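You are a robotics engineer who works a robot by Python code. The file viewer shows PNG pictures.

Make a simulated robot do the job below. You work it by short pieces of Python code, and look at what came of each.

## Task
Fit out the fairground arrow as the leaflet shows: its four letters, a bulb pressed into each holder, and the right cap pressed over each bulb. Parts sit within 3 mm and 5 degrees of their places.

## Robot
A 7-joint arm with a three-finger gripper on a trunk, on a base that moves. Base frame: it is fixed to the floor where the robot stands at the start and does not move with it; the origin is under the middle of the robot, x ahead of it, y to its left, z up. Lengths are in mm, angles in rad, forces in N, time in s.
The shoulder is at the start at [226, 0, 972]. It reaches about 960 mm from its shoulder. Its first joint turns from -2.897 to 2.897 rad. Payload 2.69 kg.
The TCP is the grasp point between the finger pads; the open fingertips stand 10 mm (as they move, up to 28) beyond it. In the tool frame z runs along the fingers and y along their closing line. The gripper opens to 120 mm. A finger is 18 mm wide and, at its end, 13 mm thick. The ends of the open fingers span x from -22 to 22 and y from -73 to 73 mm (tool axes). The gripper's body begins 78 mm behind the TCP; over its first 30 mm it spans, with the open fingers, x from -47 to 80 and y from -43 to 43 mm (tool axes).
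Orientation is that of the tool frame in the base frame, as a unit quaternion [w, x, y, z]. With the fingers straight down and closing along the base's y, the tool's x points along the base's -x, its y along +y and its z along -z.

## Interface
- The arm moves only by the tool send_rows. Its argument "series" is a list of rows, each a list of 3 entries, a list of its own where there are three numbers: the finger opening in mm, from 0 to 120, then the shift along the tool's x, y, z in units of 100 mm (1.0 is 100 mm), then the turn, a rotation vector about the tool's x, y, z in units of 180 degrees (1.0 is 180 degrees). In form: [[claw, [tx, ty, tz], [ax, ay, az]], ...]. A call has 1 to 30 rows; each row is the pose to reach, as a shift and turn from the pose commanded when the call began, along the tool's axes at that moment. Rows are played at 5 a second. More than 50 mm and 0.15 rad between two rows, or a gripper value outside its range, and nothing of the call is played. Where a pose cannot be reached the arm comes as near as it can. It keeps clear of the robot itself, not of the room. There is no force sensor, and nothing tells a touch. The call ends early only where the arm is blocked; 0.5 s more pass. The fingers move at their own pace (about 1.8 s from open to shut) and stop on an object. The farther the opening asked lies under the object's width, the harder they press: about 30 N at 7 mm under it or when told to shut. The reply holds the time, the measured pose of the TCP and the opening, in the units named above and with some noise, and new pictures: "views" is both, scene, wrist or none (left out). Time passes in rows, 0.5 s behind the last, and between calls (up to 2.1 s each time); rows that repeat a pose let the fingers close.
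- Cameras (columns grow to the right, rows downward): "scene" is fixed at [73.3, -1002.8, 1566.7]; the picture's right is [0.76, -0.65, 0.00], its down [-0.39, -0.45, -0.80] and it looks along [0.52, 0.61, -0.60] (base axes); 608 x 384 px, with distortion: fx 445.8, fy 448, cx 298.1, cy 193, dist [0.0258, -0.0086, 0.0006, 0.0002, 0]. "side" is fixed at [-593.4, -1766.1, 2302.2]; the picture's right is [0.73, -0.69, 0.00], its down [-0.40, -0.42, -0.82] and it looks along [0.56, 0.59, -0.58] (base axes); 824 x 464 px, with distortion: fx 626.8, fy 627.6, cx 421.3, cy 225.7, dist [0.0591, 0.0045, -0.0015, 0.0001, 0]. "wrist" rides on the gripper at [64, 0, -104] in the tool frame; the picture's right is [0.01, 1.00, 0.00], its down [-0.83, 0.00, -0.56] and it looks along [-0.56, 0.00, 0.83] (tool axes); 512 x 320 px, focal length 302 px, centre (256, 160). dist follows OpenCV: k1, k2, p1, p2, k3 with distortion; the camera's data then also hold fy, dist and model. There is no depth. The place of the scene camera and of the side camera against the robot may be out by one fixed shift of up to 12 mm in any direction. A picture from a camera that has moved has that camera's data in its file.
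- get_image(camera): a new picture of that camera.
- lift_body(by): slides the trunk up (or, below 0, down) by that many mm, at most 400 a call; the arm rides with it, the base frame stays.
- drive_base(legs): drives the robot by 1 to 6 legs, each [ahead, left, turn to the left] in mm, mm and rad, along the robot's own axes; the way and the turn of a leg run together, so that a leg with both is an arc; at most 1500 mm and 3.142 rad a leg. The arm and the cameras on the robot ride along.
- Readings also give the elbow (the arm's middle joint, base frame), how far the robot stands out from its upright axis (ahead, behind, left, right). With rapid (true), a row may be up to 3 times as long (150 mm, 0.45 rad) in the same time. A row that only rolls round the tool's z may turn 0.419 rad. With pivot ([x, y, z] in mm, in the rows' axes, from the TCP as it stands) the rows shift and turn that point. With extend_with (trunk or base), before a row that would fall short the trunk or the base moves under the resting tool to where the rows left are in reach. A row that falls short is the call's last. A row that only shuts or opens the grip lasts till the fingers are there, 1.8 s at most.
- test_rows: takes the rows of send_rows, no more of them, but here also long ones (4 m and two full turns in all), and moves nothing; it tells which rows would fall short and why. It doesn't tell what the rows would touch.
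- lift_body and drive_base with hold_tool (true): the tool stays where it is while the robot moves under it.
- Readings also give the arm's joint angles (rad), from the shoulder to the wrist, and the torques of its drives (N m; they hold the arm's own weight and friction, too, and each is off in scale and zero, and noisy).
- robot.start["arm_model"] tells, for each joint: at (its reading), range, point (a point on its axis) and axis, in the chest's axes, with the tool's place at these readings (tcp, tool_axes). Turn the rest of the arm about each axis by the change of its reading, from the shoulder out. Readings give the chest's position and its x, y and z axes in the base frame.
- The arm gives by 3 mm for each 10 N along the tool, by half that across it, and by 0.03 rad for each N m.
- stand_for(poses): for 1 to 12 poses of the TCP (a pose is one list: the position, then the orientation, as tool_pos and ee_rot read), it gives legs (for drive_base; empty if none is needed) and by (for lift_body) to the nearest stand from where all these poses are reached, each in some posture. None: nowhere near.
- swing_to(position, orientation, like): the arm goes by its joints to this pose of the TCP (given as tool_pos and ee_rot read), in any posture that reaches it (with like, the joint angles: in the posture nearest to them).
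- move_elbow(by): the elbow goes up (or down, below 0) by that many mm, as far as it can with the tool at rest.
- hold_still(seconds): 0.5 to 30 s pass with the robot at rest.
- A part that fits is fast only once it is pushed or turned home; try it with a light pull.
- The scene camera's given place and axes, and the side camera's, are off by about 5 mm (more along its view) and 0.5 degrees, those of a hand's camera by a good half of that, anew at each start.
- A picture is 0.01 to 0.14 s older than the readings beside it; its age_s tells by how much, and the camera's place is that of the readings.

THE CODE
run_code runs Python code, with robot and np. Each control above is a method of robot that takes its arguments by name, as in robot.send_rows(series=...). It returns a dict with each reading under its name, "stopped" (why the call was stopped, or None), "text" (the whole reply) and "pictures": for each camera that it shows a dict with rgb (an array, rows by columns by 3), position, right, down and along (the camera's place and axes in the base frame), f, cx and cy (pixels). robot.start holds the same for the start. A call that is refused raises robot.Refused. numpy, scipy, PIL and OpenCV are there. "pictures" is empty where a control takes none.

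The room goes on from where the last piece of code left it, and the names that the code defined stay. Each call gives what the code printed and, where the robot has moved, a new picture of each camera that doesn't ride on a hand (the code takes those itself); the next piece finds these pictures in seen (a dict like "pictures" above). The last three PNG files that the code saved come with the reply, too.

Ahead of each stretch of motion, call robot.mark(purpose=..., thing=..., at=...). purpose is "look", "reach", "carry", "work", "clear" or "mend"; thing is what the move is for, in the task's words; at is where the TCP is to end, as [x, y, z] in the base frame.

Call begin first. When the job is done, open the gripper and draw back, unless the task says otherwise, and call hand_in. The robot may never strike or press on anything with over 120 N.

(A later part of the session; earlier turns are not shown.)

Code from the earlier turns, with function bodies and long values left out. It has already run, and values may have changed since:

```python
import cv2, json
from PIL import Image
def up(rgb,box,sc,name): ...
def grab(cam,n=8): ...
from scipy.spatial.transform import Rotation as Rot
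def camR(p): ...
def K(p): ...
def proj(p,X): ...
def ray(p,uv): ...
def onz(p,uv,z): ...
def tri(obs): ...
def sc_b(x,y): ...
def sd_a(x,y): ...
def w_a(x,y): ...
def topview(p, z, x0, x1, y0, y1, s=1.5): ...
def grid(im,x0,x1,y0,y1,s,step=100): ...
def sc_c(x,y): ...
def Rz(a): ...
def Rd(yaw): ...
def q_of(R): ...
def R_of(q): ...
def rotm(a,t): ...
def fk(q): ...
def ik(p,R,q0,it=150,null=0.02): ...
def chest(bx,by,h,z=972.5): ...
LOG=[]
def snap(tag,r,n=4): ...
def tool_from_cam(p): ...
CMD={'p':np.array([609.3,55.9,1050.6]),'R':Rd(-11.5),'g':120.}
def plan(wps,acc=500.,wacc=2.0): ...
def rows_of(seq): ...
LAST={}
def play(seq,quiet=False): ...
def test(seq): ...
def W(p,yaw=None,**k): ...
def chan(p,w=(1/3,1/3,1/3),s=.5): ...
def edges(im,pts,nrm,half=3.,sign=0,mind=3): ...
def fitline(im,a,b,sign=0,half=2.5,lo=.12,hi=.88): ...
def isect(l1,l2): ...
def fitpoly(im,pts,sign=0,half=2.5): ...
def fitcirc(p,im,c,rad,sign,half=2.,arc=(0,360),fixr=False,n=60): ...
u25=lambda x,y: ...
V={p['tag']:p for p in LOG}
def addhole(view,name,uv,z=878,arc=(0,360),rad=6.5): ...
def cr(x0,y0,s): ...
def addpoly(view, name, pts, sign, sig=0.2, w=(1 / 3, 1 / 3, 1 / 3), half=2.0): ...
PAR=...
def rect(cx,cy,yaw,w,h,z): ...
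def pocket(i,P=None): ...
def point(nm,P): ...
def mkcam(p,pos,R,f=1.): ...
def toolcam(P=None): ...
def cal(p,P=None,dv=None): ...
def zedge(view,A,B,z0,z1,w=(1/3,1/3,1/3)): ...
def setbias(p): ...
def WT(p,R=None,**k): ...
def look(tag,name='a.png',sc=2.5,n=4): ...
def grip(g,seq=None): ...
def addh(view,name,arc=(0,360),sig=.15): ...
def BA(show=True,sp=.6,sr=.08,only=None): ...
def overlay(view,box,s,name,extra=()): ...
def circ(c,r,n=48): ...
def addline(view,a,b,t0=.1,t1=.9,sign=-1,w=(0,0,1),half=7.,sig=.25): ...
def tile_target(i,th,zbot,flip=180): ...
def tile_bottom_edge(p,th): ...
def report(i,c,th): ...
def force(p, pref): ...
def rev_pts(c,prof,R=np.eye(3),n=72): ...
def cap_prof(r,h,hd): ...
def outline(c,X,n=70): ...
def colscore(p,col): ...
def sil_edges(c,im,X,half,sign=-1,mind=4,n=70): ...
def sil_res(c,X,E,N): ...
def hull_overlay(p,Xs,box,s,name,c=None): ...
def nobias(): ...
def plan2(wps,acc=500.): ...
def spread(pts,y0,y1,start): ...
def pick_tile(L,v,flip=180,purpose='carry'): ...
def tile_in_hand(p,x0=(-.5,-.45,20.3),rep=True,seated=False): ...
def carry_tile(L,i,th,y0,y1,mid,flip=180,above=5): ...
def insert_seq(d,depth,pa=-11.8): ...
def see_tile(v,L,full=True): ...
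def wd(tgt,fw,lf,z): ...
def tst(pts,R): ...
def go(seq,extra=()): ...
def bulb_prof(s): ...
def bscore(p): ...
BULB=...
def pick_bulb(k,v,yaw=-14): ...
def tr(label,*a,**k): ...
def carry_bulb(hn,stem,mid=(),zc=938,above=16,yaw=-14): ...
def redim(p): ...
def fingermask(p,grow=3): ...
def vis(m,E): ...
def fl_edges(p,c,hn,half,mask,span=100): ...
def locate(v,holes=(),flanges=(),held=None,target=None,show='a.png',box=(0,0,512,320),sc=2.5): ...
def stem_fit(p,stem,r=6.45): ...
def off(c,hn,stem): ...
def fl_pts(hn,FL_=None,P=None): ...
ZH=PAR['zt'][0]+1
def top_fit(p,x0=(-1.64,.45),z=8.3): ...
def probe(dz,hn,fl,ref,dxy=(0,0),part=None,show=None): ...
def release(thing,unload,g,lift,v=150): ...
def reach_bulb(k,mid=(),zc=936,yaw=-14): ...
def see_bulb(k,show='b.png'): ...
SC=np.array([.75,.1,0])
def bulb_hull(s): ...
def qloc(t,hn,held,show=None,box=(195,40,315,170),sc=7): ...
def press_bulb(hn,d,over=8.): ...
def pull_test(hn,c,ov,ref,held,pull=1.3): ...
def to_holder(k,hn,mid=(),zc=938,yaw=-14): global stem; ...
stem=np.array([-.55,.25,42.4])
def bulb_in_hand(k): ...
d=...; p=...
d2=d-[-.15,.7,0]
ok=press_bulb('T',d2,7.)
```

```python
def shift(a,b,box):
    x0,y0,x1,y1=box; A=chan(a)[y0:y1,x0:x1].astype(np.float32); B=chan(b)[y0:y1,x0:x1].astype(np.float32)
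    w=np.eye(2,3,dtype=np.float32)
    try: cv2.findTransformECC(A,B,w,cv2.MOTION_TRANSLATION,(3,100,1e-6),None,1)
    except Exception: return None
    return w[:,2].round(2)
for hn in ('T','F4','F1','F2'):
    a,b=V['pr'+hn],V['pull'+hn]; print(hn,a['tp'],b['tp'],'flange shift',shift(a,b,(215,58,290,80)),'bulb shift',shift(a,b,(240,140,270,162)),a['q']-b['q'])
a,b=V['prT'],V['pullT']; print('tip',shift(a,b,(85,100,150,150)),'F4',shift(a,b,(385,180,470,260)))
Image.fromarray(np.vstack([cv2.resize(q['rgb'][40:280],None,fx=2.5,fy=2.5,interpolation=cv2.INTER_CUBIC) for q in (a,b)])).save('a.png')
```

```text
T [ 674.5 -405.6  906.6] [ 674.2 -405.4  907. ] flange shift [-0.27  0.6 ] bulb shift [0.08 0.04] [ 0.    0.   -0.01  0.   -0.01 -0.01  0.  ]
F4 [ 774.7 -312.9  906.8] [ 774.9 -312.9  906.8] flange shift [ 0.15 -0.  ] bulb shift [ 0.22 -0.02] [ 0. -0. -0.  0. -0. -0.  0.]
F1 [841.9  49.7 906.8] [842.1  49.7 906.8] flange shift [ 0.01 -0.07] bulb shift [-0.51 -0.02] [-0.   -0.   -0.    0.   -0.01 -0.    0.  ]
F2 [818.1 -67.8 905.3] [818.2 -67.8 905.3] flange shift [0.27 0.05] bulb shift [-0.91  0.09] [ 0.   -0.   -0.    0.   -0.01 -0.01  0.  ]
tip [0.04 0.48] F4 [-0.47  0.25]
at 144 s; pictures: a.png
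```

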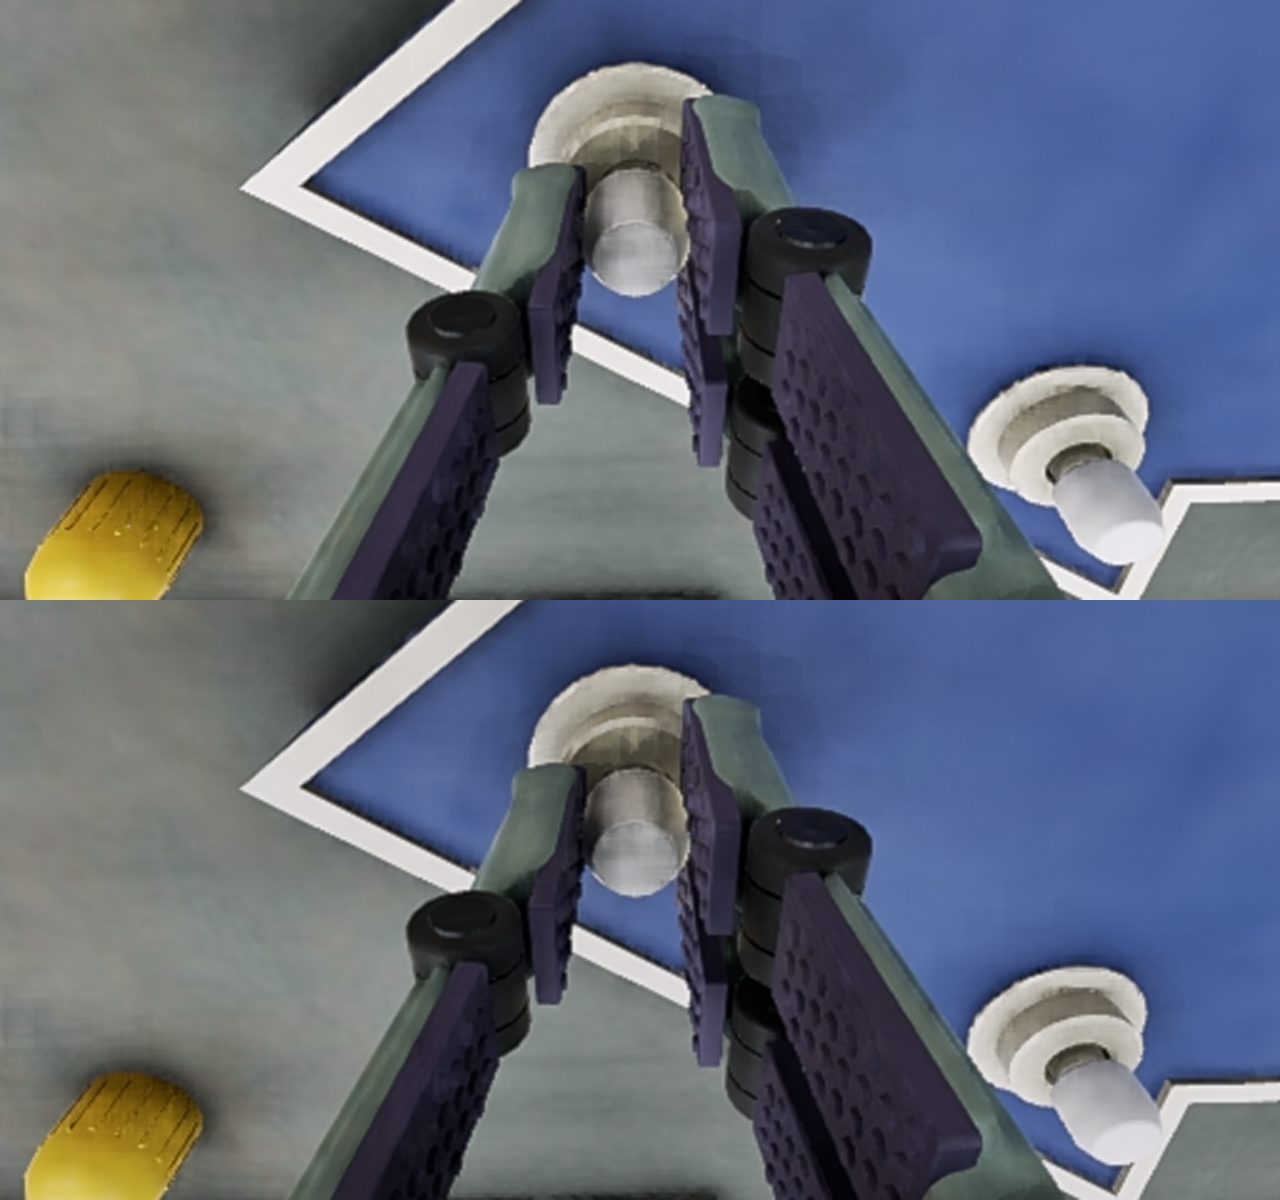

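```python
def fingermask(p,grow=2):
    tc=toolcam(); g=p['g']/2; tip=28-(60-np.sqrt(max(60**2-(g-17)**2,0))); m=np.zeros((320,512),np.uint8)
    def hull(*rects):
        X=np.array([[a,b,z] for x,y,z in rects for a in x for b in y],float); cv2.fillConvexPoly(m,cv2.convexHull(np.round(proj(tc,X)).astype(np.int32)),1)
    for s,w in((-1,10),(1,23)):
        hull(((-w,w),(s*g,s*(g+13.5)),tip),((-w,w),(s*g,s*(g+15)),tip-40))
        hull(((-w-1,w+1),(s*(g+3),s*(g+22)),tip-29),((-w-1,w+1),(s*(g+3),s*(g+22)),tip-48))
        hull(((-w,w),(s*(g+1),s*(g+20)),tip-45),((-w,w),(s*8,s*42),-72))
    return cv2.dilate(m,np.ones((2*grow+1,2*grow+1),np.uint8))
for t in ('lowT','prT','pullT'):
    c=locate(t,flanges=('T','F4'),target='T',held=bulb_hull(stem),show='a.png'); off(c,'T',stem); print(np.degrees(Rot.from_matrix(c['TR']@Rd(-14).T).as_rotvec()))
for t in ('prF1','prF2','prF4','pr2F3','pb4'): print(t,np.degrees(Rot.from_matrix(cal(V[t])['TR']@Rd(-14).T).as_rotvec()))
m=fingermask(V['pullT']); im=V['pullT']['rgb'].copy(); im[m>0]=im[m>0]//2+[100,0,0]; up(im,(0,0,512,320),2,'b.png')
Image.fromarray(np.hstack([cv2.resize(V[t]['rgb'][55:170,215:290],None,fx=5,fy=5,interpolation=cv2.INTER_CUBIC) for t in ('prF1','prF2','prF4','prT')])).save('c.png')
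```

```text
view shift [-0.86  0.71 -1.39 -0.    0.01 -0.01] {'T': (38, np.float64(0.1)), 'F4': (19, np.float64(0.18))} []
offset from T [-2.8  2.8 15.3]
[ 0.02 -0.02 -0.3 ]
view shift [ 0.76  0.5  -0.03 -0.01  0.    0.  ] {'T': (30, np.float64(0.11)), 'F4': (20, np.float64(0.15))} []
offset from T [ 0.51 -0.48 -9.93]
[-0.03 -0.02 -0.32]
view shift [ 0.3   2.03 -0.98 -0.01  0.01  0.  ] {'T': (28, np.float64(0.19)), 'F4': (20, np.float64(0.12))} []
offset from T [ 0.05 -0.24 -9.22]
[ 0.11  0.26 -0.29]
prF1 [ 0.24 -0.21 -0.59]
prF2 [ 0.16 -0.24 -0.41]
prF4 [-0.58 -0.23 -0.4 ]
pr2F3 [ 0.1  -0.53 -0.28]
pb4 [ 0.03 -0.56 -0.31]
at 144 s; pictures: a.png, b.png, c.png
```

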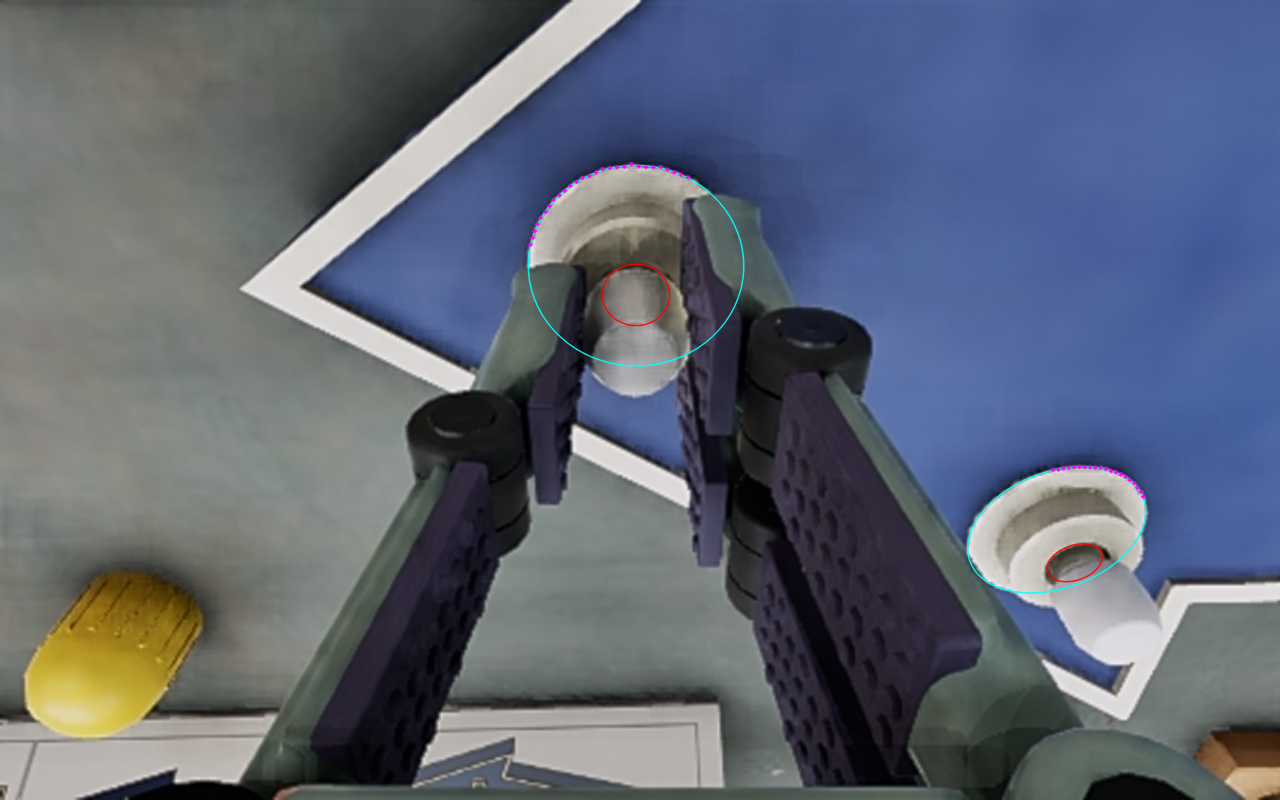

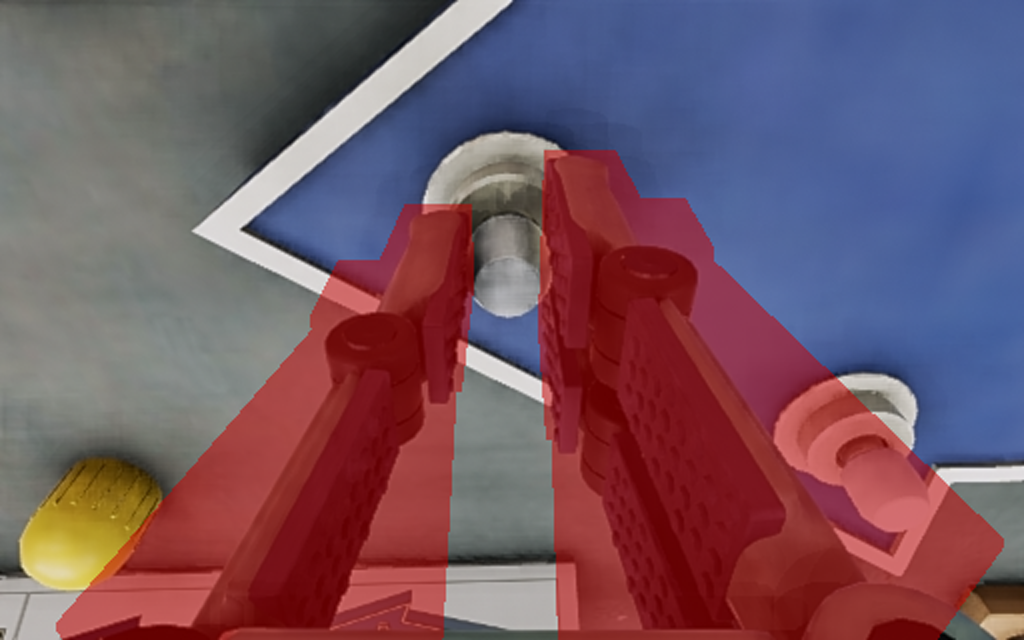

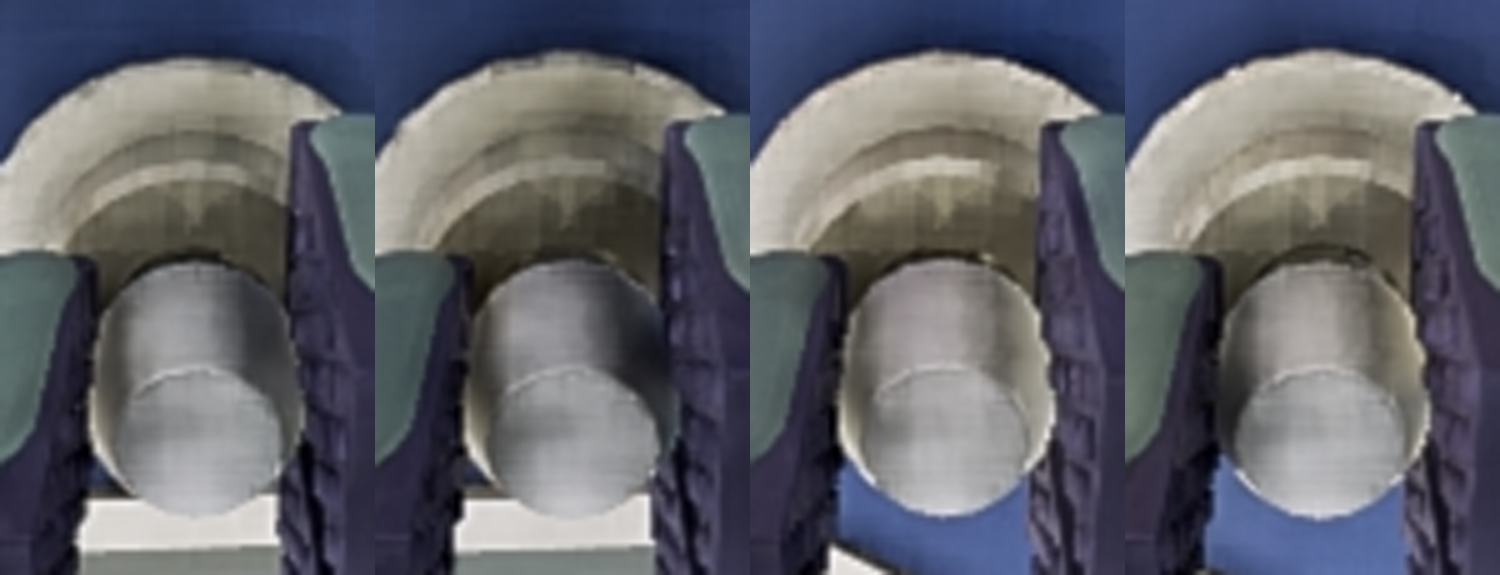

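```python
def fingermask(p,grow=2):
    tc=toolcam(); g=p['g']/2; tip=28-(60-np.sqrt(max(60**2-(g-17)**2,0))); m=np.zeros((320,512),np.uint8)
    def hull(*rects):
        X=np.array([[a,b,z] for x,y,z in rects for a in x for b in y],float); cv2.fillConvexPoly(m,cv2.convexHull(np.round(proj(tc,X)).astype(np.int32)),1)
    for s,w in((-1,10),(1,23)):
        hull(((-w,w),(s*g,s*(g+12.5)),tip),((-w,w),(s*g,s*(g+12)),tip-40))
        hull(((-w-1,w+1),(s*(g+3),s*(g+18.5)),tip-34),((-w-1,w+1),(s*(g+3),s*(g+18.5)),tip-46))
        hull(((-w,w),(s*(g+1),s*(g+15)),tip-45),((-w,w),(s*8,s*31),-72))
    return cv2.dilate(m,np.ones((2*grow+1,2*grow+1),np.uint8))
def pull_test(hn,c,ov,ref,held,pull=1.3):
    P=CMD['p']; R=CMD['R']; a=LOG[-1]; ov=.5*ov+.5*(a['tp'][2]-P[2]-.3); up_=ov+pull
    r=play([(P+[0,0,up_-2.2],R,CMD['g']),(P+[0,0,up_],R,CMD['g'])],quiet=True); p=look('pull'+hn,None); c2=qloc('pull'+hn,hn,held)
    mv=p['tp']-a['tp']; print('pull: read moved',mv,'seen',c2['TP']-c['TP'],'over',round(c2['TP'][2]-CMD['p'][2],2),round(p['tp'][2]-CMD['p'][2],2),'F',force(p,ref),'g',r['grip_width']); return abs(mv[2])<.15
robot.mark(purpose='work',thing='bulb',at=[674,-404.5,906.6])
P=CMD['p']; R=CMD['R']; sh=np.array([-.45,.45,0]); hn='T'
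r=go([(P+sh+[0,0,-z],R,0) for z in (2,5.5,8.3)]); p=look('prT2',None); c=qloc('prT2',hn,bulb_hull(stem),'a.png'); off(c,hn,stem); print(force(p,V['lowT']))
print(pull_test(hn,c,c['TP'][2]-CMD['p'][2],V['lowT'],bulb_hull(stem)))
```

```text
t 144.5 rows 3 pos [674.0, -405.3, 907.0] err [ 0.74 -0.78  7.88] [ 0.11 -0.01  0.18] g 18.8 q [ 1.74  1.79 -1.17  2.22 -1.14  1.74 -2.53] tq [-0.59 10.23  2.72 -1.06 -0.86 -0.52  0.03] elb [332.2, -502.1, 1066.9] cz 973.5
offset from T [-0.05 -0.13 -9.24]
[-2.61  0.83 21.74]
pull: read moved [0.1 0.  0. ] seen [ 0.14 -0.03  0.18] over -1.17 -0.95 F [-2.28  1.05 -1.97] g 18.8
True
at 145 s; pictures: scene, side, a.png
```

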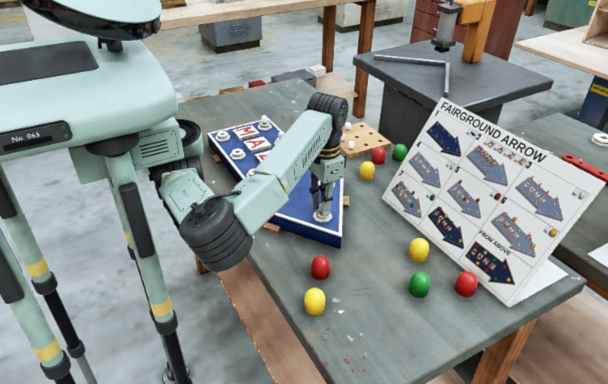

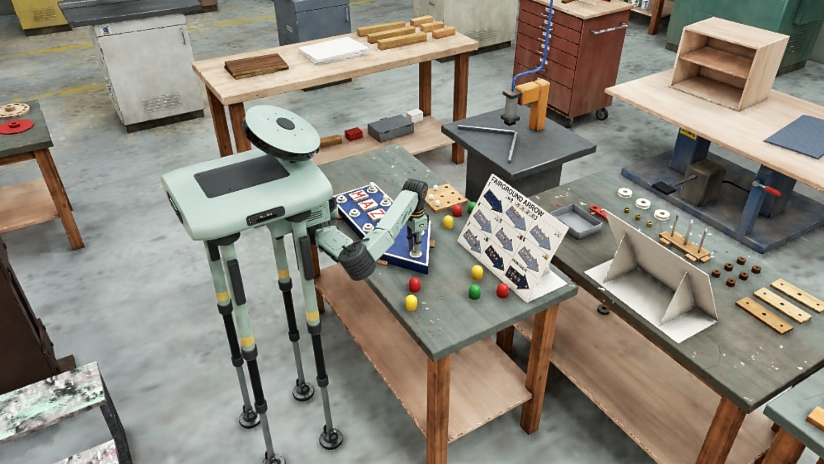

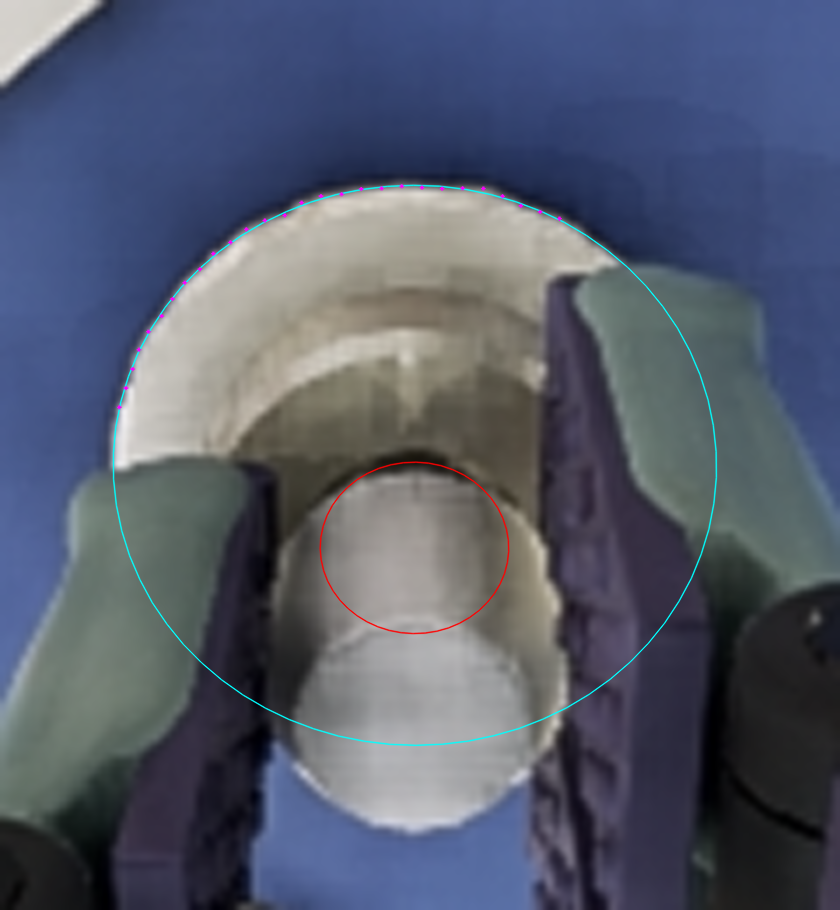

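```python
release('bulb',0,36,32); p=look('relT',None); up(p['rgb'],(0,0,512,320),2,'a.png')
for hn in ('N1','N2','N3','N4'):
    x,y=PAR['h'+hn]
    for yaw in (-14,-60):
        print(hn,yaw); tst([[760,-300,950],[x+40,y,955],[x,y,935],[x,y,897],[x,y,884]],Rd(yaw))
```

```text
t 146.7 rows 4 pos [674.5, -406.5, 940.0] err [ 1.24 -1.98  0.05] [-0.27 -0.31  0.18] g 36.4 q [ 1.73  1.83 -1.1   2.17 -1.08  1.79 -2.54] tq [-0.62 13.72  8.61 -4.38  0.06  0.11 -0.01] elb [337.1, -499.5, 1079.2] cz 972.5
N1 -14
every row is in reach
N1 -60
every row is in reach
N2 -14
every row is in reach
N2 -60
every row is in reach
N3 -14
would fall short: row 5 (row 5: joint 4 at its end (1 is at the shoulder); short by 12.0 mm and 0.0 rad; the last pose is in reach with the trunk moved by -50.0 mm; with extend_with the robot looks for a place from which the rows are in reach)
N3 -60
would fall short: row 5 (row 5: joint 4 at its end (1 is at the shoulder); short by 11.0 mm and 0.0 rad; the last pose is in reach with the trunk moved by -50.0 mm; with extend_with the robot looks for a place from which the rows are in reach)
N4 -14
would fall short: row 5 (row 5: joint 4 at its end (1 is at the shoulder); short by 12.0 mm and 0.0 rad; the last pose is in reach with the trunk moved by -50.0 mm; with extend_with the robot looks for a place from which the rows are in reach)
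N4 -60
would fall short: row 5 (row 5: joint 4 at its end (1 is at the shoulder); short by 10.0 mm and 0.0 rad; the last pose is in reach with the trunk moved by -50.0 mm; with extend_with the robot looks for a place from which the rows are in reach)
at 147 s; pictures: scene, side, a.png
```

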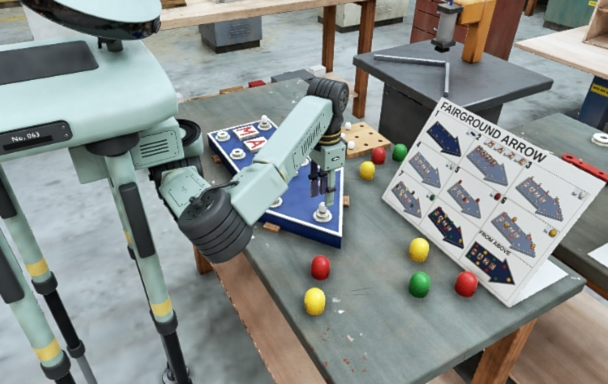

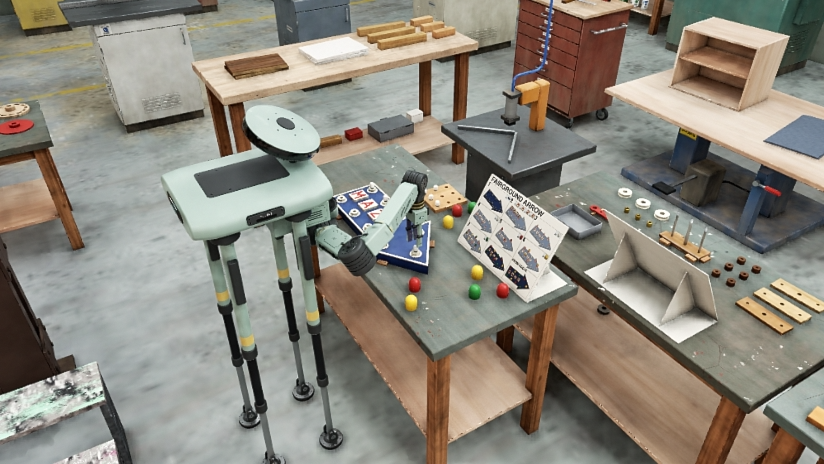

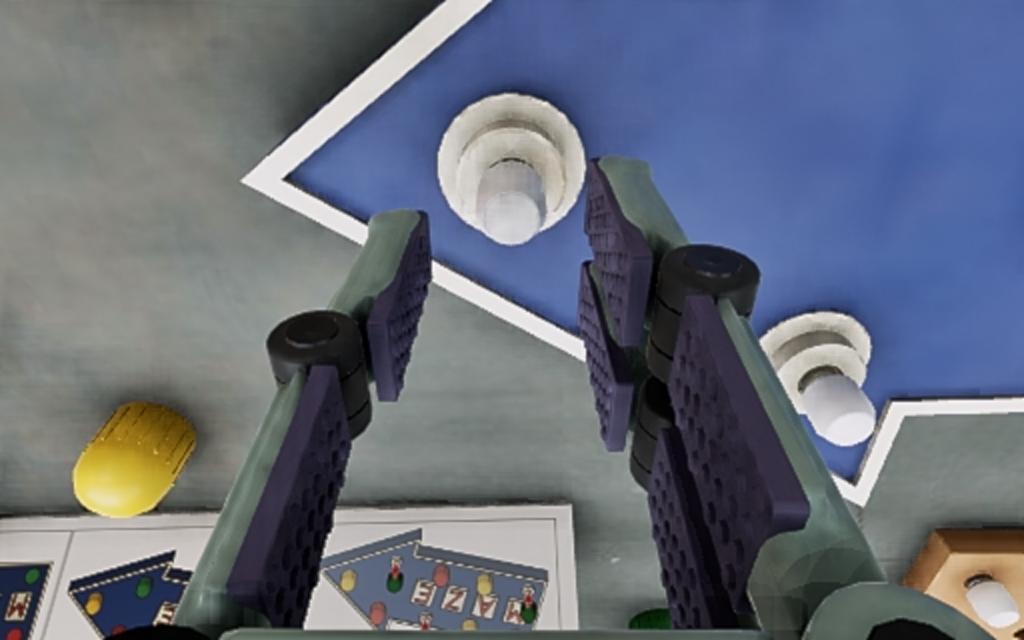

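```python
k='m1'; x,y=BULB[k]; nobias()
robot.mark(purpose='reach',thing='bulb',at=[float(x),float(y),869.5])
seq=plan([W([x,y,942],-14,g=38)]); r=go(seq); z0=r['chest position'][2]
r=robot.lift_body(by=-40); LAST['r']=r; print(r['text']); assert not r['stopped']
CMD['p']=CMD['p']-[0,0,40]; p=look('hov'+k,None); ok=see_bulb(k); setbias(p)
```

```text
t 150.3 rows 13 pos [1069.8, -110.4, 941.7] err [ 0.45  0.32 -0.3 ] [-0.13 -0.1   0.33] g 37.7 q [ 0.21  1.93 -1.59  0.94 -1.27  1.76 -2.35] tq [ 0.09 23.27  8.01 -2.76 -0.03 -0.13 -0.01] elb [752.4, -265.5, 1095.9] cz 971.5
clock: 151.3
tool_pos: [1070.6, -108.8, 901.4]
ee_rot: [0.002, 0.119, 0.993, 0.0]
grip_width: 37.7
joint angles: [0.209, 1.925, -1.593, 0.948, -1.269, 1.756, -2.342]
joint torques: [0.57, 22.78, 7.67, -2.44, -0.12, -0.05, 0.01]
elbow: [751.9, -265.1, 1059.6]
trunk travel left (down, up): [-510.0, 103.0]
robot x, y, heading: [208.3, -121.3, -0.203]
stands out: [893.0, 306.0, 306.0, 306.0]
chest position: [331.9, -144.4, 935.0]
chest axes: [[0.9797, -0.2005, 0.0002], [0.2005, 0.9797, 0.0], [-0.0002, 0.0, 1.0]]
bulb m1 view shift [0.98 0.37 0.03] res 0.1 70
true TCP [1070.27 -109.26  901.96] bias [ 0.92  1.46 -0.04] [-0.11 -0.09  0.15]
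at 151 s; pictures: scene, side, b.png
```

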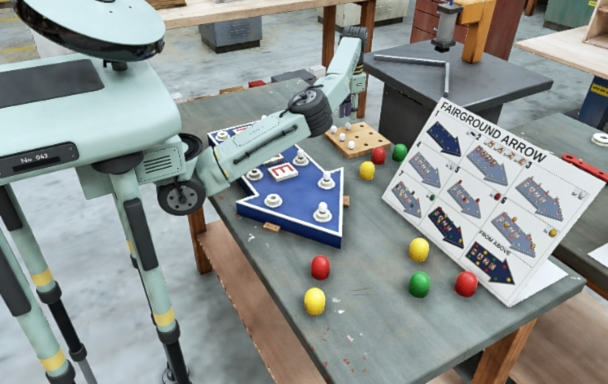

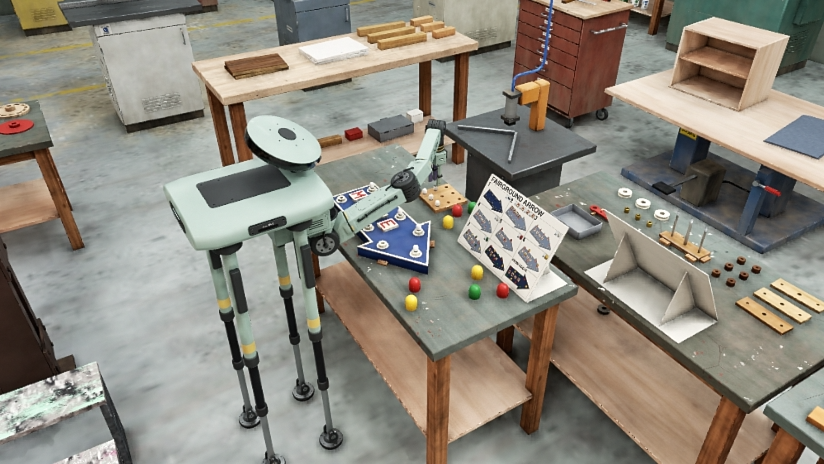

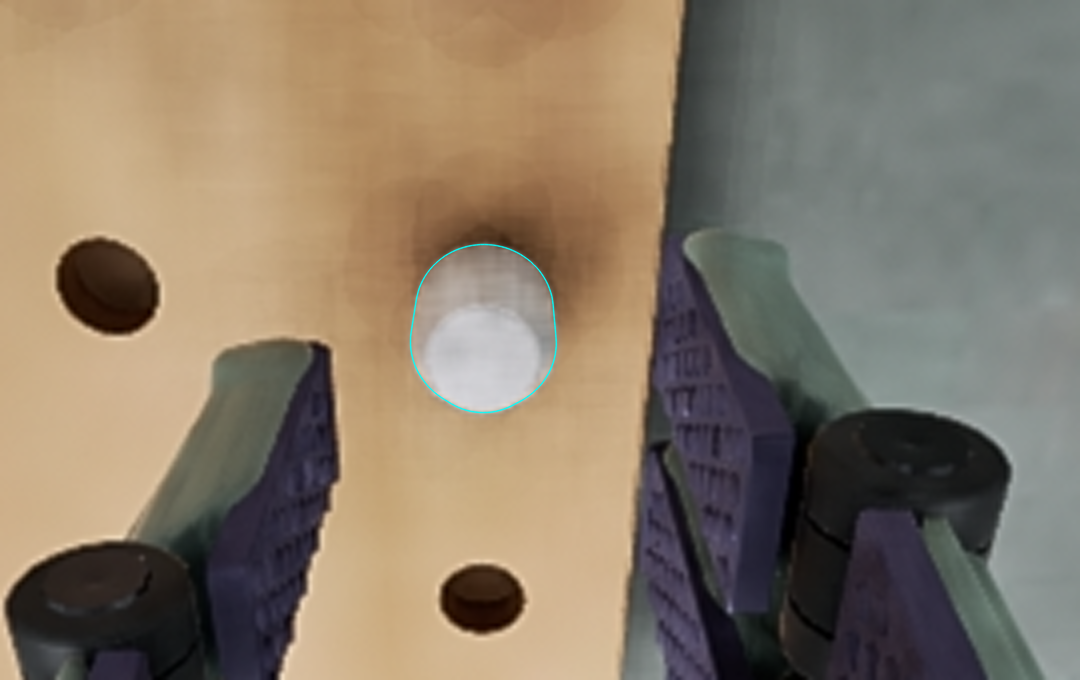

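```python
def carry_bulb(hn,stem,mid=(),zc=938,above=16,yaw=-14):
    nobias(); R=Rd(yaw)
    tp=np.r_[PAR['h'+hn],ZH+above]-R@stem; P=CMD['p']; d=np.r_[tp[:2]-P[:2],0]; d/=np.linalg.norm(d)
    robot.mark(purpose='carry',thing='bulb',at=(tp-[0,0,above+9]).round(1).tolist())
    seq=plan([W([*(P+d*60)[:2],zc],r=55)]+[W(m,r=90) for m in mid]+[WT([*(tp-d*25)[:2],zc],R,r=32),WT(tp,v=120)])
    r=go(seq,[(seq[-1][0]-[0,0,above+18],seq[-1][1],0)]); return look('low'+hn,None)
d=to_holder('m1','N1',zc=955)
```

```text
true TCP [1070.27 -109.26  901.96] bias [ 0.92  1.46 -0.04] [-0.11 -0.09  0.15]
t 153.1 rows 4 pos [1068.8, -111.4, 869.8] err [0.37 0.78 0.26] [-0.35 -0.17 -0.1 ] g 18.6 q [ 0.24  1.89 -1.61  1.02 -1.28  1.7  -2.3 ] tq [-0.33 22.96  8.91 -2.82 -0.04 -0.02 -0.05] elb [755.5, -282.9, 1045.9] cz 935.0
t 154.3 rows 4 pos [1068.7, -111.7, 905.9] err [ 0.27  0.48 -1.64] [-0.35 -0.17  0.01] g 18.6 q [ 0.21  1.93 -1.59  0.95 -1.27  1.76 -2.34] tq [-0.63 23.63  8.24 -2.86 -0.13  0.06 -0.07] elb [753.6, -266.7, 1063.9] cz 934.9
top [0.01 0.18 8.3 ] 7.42 0.19
stem [-0.69  0.3  40.3 ] res 0.14 0.9
stem estimate [-0.66  0.07 42.68]
t 157.1 rows 12 pos [699.3, 82.2, 929.4] err [-0.59  1.44 -1.93] [-0.03 -0.23  0.22] g 18.3 q [ 0.23  1.98 -1.14  2.06 -1.    1.72 -1.14] tq [ 0.19 12.38  8.73 -4.83  0.   -0.03 -0.03] elb [737.3, -272.3, 1092.2] cz 934.5
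top [0.13 0.24 8.3 ] 7.39 0.12
view shift [-0.02  2.23  0.64  0.04 -0.02  0.01] {'N1': (40, np.float64(0.1)), 'N2': (49, np.float64(0.1)), 'F1': (35, np.float64(0.2)), 'F2': (24, np.float64(0.11))} []
true TCP [698.82  82.07 930.16] bias [-1.07  1.31 -1.17] [ 0.01 -0.3   0.09]
offset from N1 [-0.85  1.32 14.84]
at 157 s; pictures: scene, side, a.png, b.png
```

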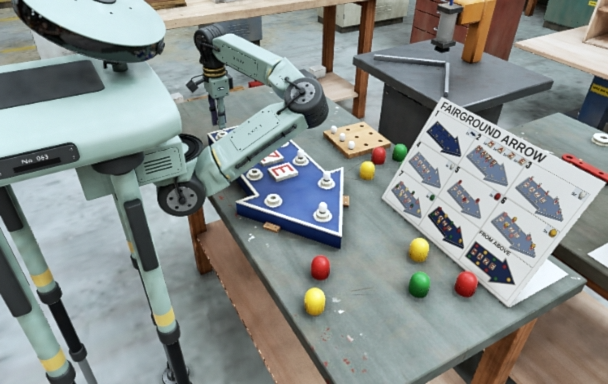

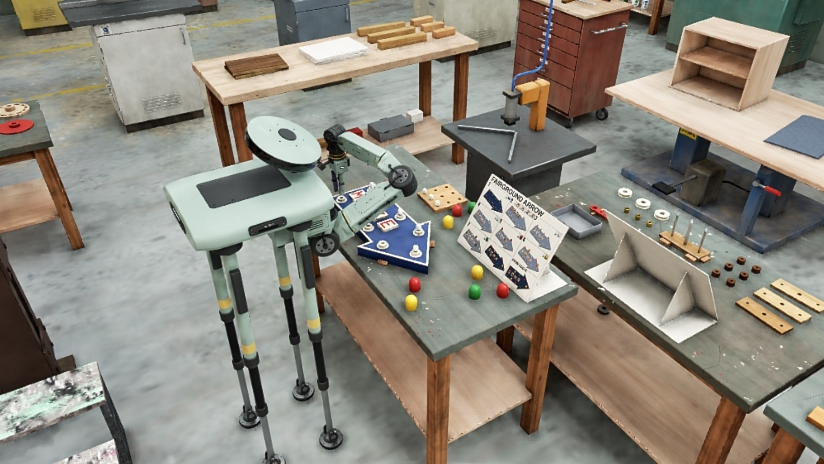

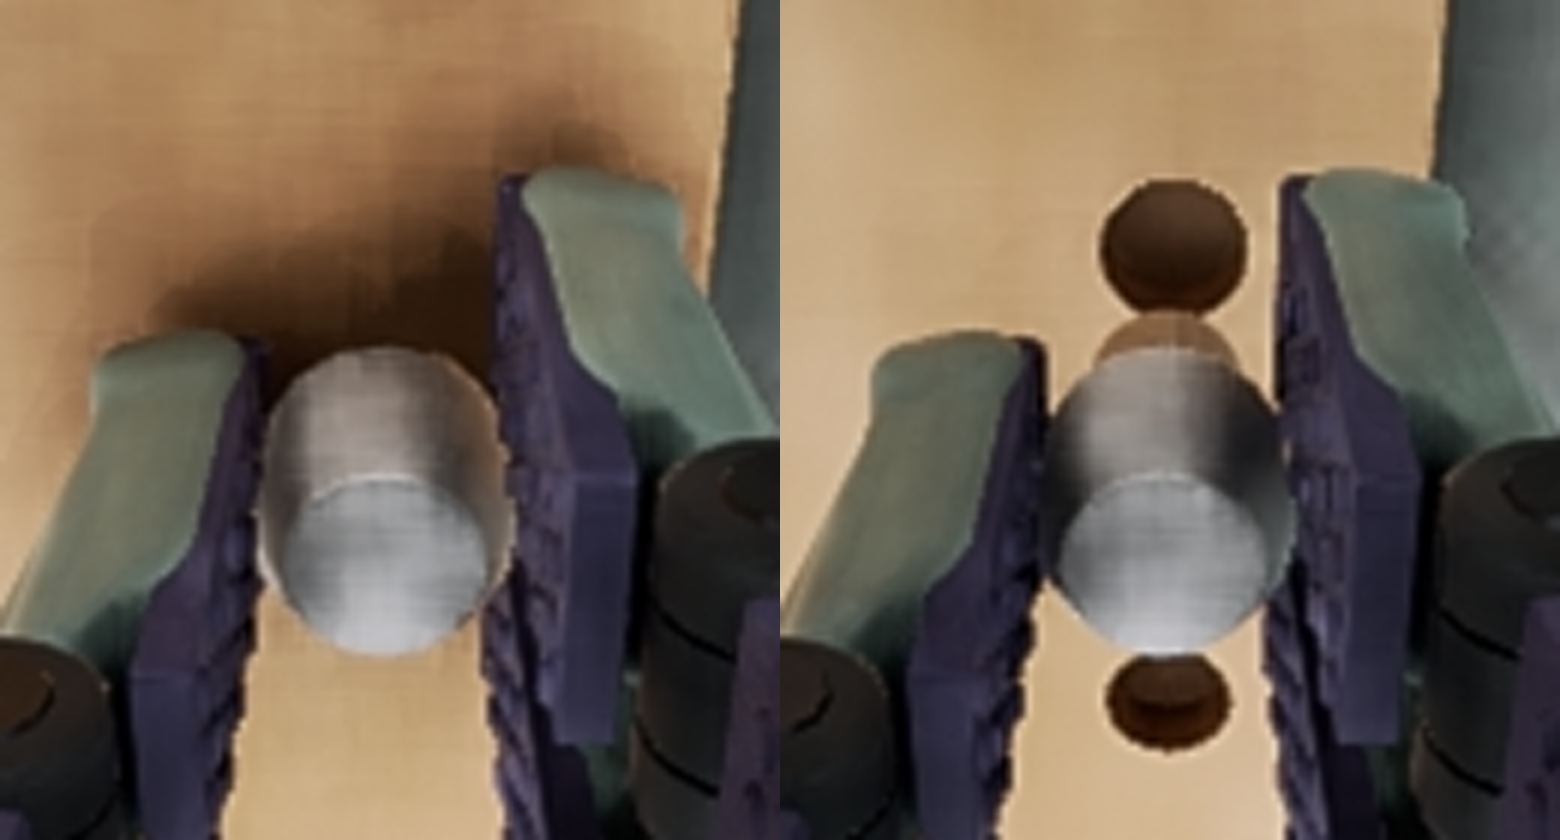

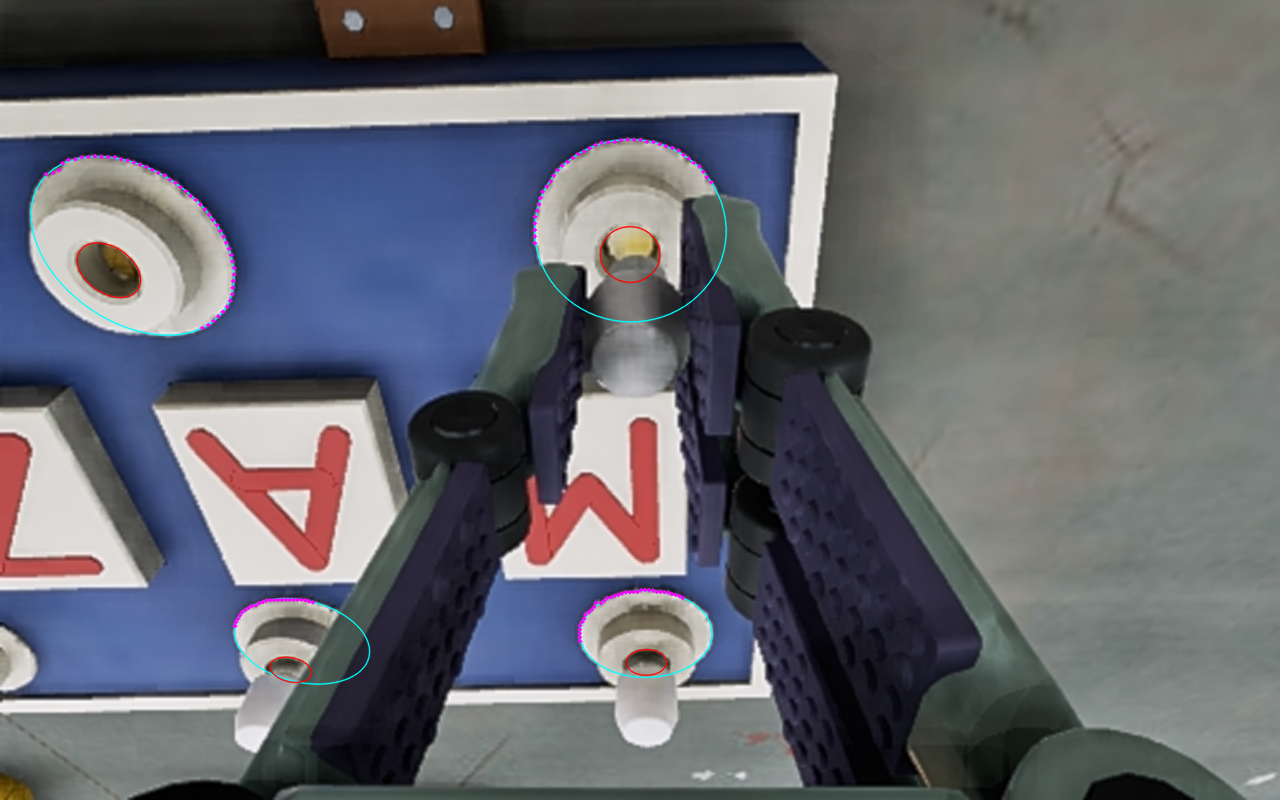

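```python
def step(hn,d,nk,nh,zc=955):
    ok=press_bulb(hn,d*[.8,.8,1],7.); print(ok)
    if not ok: return None
    release('bulb',0,36,32); p=look('rel'+hn,None); up(p['rgb'],(0,0,512,320),2,'c.png')
    if nk is None: return None
    p=reach_bulb(nk,zc=950)
    if see_bulb(nk,None): return to_holder(nk,nh,zc=zc)
def reach_bulb(k,mid=(),zc=950,yaw=-14):
    x,y=BULB[k]; nobias(); P=CMD['p']; d=np.r_[np.array([x,y])-P[:2],0]; d/=np.linalg.norm(d)
    robot.mark(purpose='reach',thing='bulb',at=[float(x),float(y),869.5])
    seq=plan([W([x-d[0]*90,y-d[1]*90,zc-8],yaw,g=38,r=70),W([x,y,902],g=38)])
    r=go(seq,[(np.array([x,y,866.]),Rd(yaw),38)]); p=look('hov'+k,None); return p
d=step('N1',d,'f1','N2')
```

```text
t 158.5 rows 6 pos [699.9, 80.3, 905.8] err [-0.67  0.59  5.01] [ 0.21 -0.14  0.22] g 18.3 q [ 0.24  1.96 -1.18  2.1  -1.04  1.68 -1.13] tq [-0.54  9.38  2.93 -0.55  0.01 -0.52 -0.05] elb [741.4, -273.5, 1080.6] cz 935.3
offset from N1 [ 0.1  -0.25 -9.24]
over 5.3 F [ 1.91 -1.34 20.33]
pull: read moved [0.1 0.1 0. ] seen [ 0.15  0.09 -0.05] over -1.05 -1.29 F [ 1.    0.31 -1.8 ] g 18.3
True
t 160.9 rows 4 pos [699.5, 79.6, 938.1] err [-1.07 -0.11 -0.99] [ 0.1  -0.13  0.33] g 35.8 q [ 0.23  1.99 -1.12  2.05 -0.99  1.74 -1.15] tq [-0.9  12.91  8.16 -5.19 -0.07  0.02 -0.05] elb [734.8, -273.1, 1094.6] cz 934.5
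t 163.9 rows 11 pos [1016.0, -94.7, 901.3] err [ 0.68  2.86 -0.7 ] [0.13 0.1  0.22] g 37.8 q [ 0.34  1.84 -1.37  1.25 -1.37  1.84 -2.13] tq [-0.53 21.66  9.99 -1.75  0.03  0.03  0.  ] elb [744.7, -313.2, 1033.8] cz 934.1
bulb f1 view shift [-0.57 -0.75 -0.04] res 0.1 70
true TCP [1015.35  -96.19  901.73] bias [ 0.03  1.37 -0.27] [0.03 0.11 0.07]
t 165.8 rows 4 pos [1014.3, -98.0, 868.7] err [-0.99  0.92 -1.07] [-0.35 -0.19  0.29] g 18.8 q [ 0.36  1.79 -1.4   1.32 -1.4   1.79 -2.11] tq [-0.04 20.9  10.02 -1.15 -0.05 -0.03  0.  ] elb [742.7, -323.9, 1020.5] cz 934.1
t 167.1 rows 4 pos [1014.9, -98.4, 906.3] err [-0.39  0.52 -1.47] [-0.24 -0.21  0.29] g 18.8 q [ 0.34  1.85 -1.37  1.26 -1.37  1.84 -2.13] tq [-0.76 21.07  9.76 -1.89  0.05  0.03  0.03] elb [747.5, -315.6, 1036.9] cz 934.1
top [-0.03  0.2   8.3 ] 7.56 0.17
stem [-0.41  0.49 40.3 ] res 0.04 0.85
stem estimate [-0.18  0.17 41.75]
t 169.5 rows 10 pos [676.1, -38.6, 929.7] err [ 0.32 -1.36 -0.69] [-0.11  0.01  0.22] g 18.8 q [ 0.66  1.97 -0.96  2.29 -0.86  1.72 -1.29] tq [-0.23 10.48  7.25 -6.23  0.07 -0.1   0.01] elb [661.9, -389.1, 1093.2] cz 932.2
top [0.04 0.12 8.3 ] 7.47 0.19
view shift [ 1.31  2.32  1.13  0.06 -0.03 -0.07] {'N1': (49, np.float64(0.18)), 'N2': (42, np.float64(0.17)), 'N3': (49, np.float64(0.11)), 'F1': (12, np.float64(0.3)), 'F2': (34, np.float64(0.12)), 'F3': (23, np.float64(0.1))} []
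true TCP [675.53 -37.63 930.35] bias [-0.26 -0.39 -0.04] [-0.25  0.03  0.02]
offset from N2 [-0.28 -0.57 15.96]
at 169 s; pictures: scene, side, c.png, a.png, b.png
```

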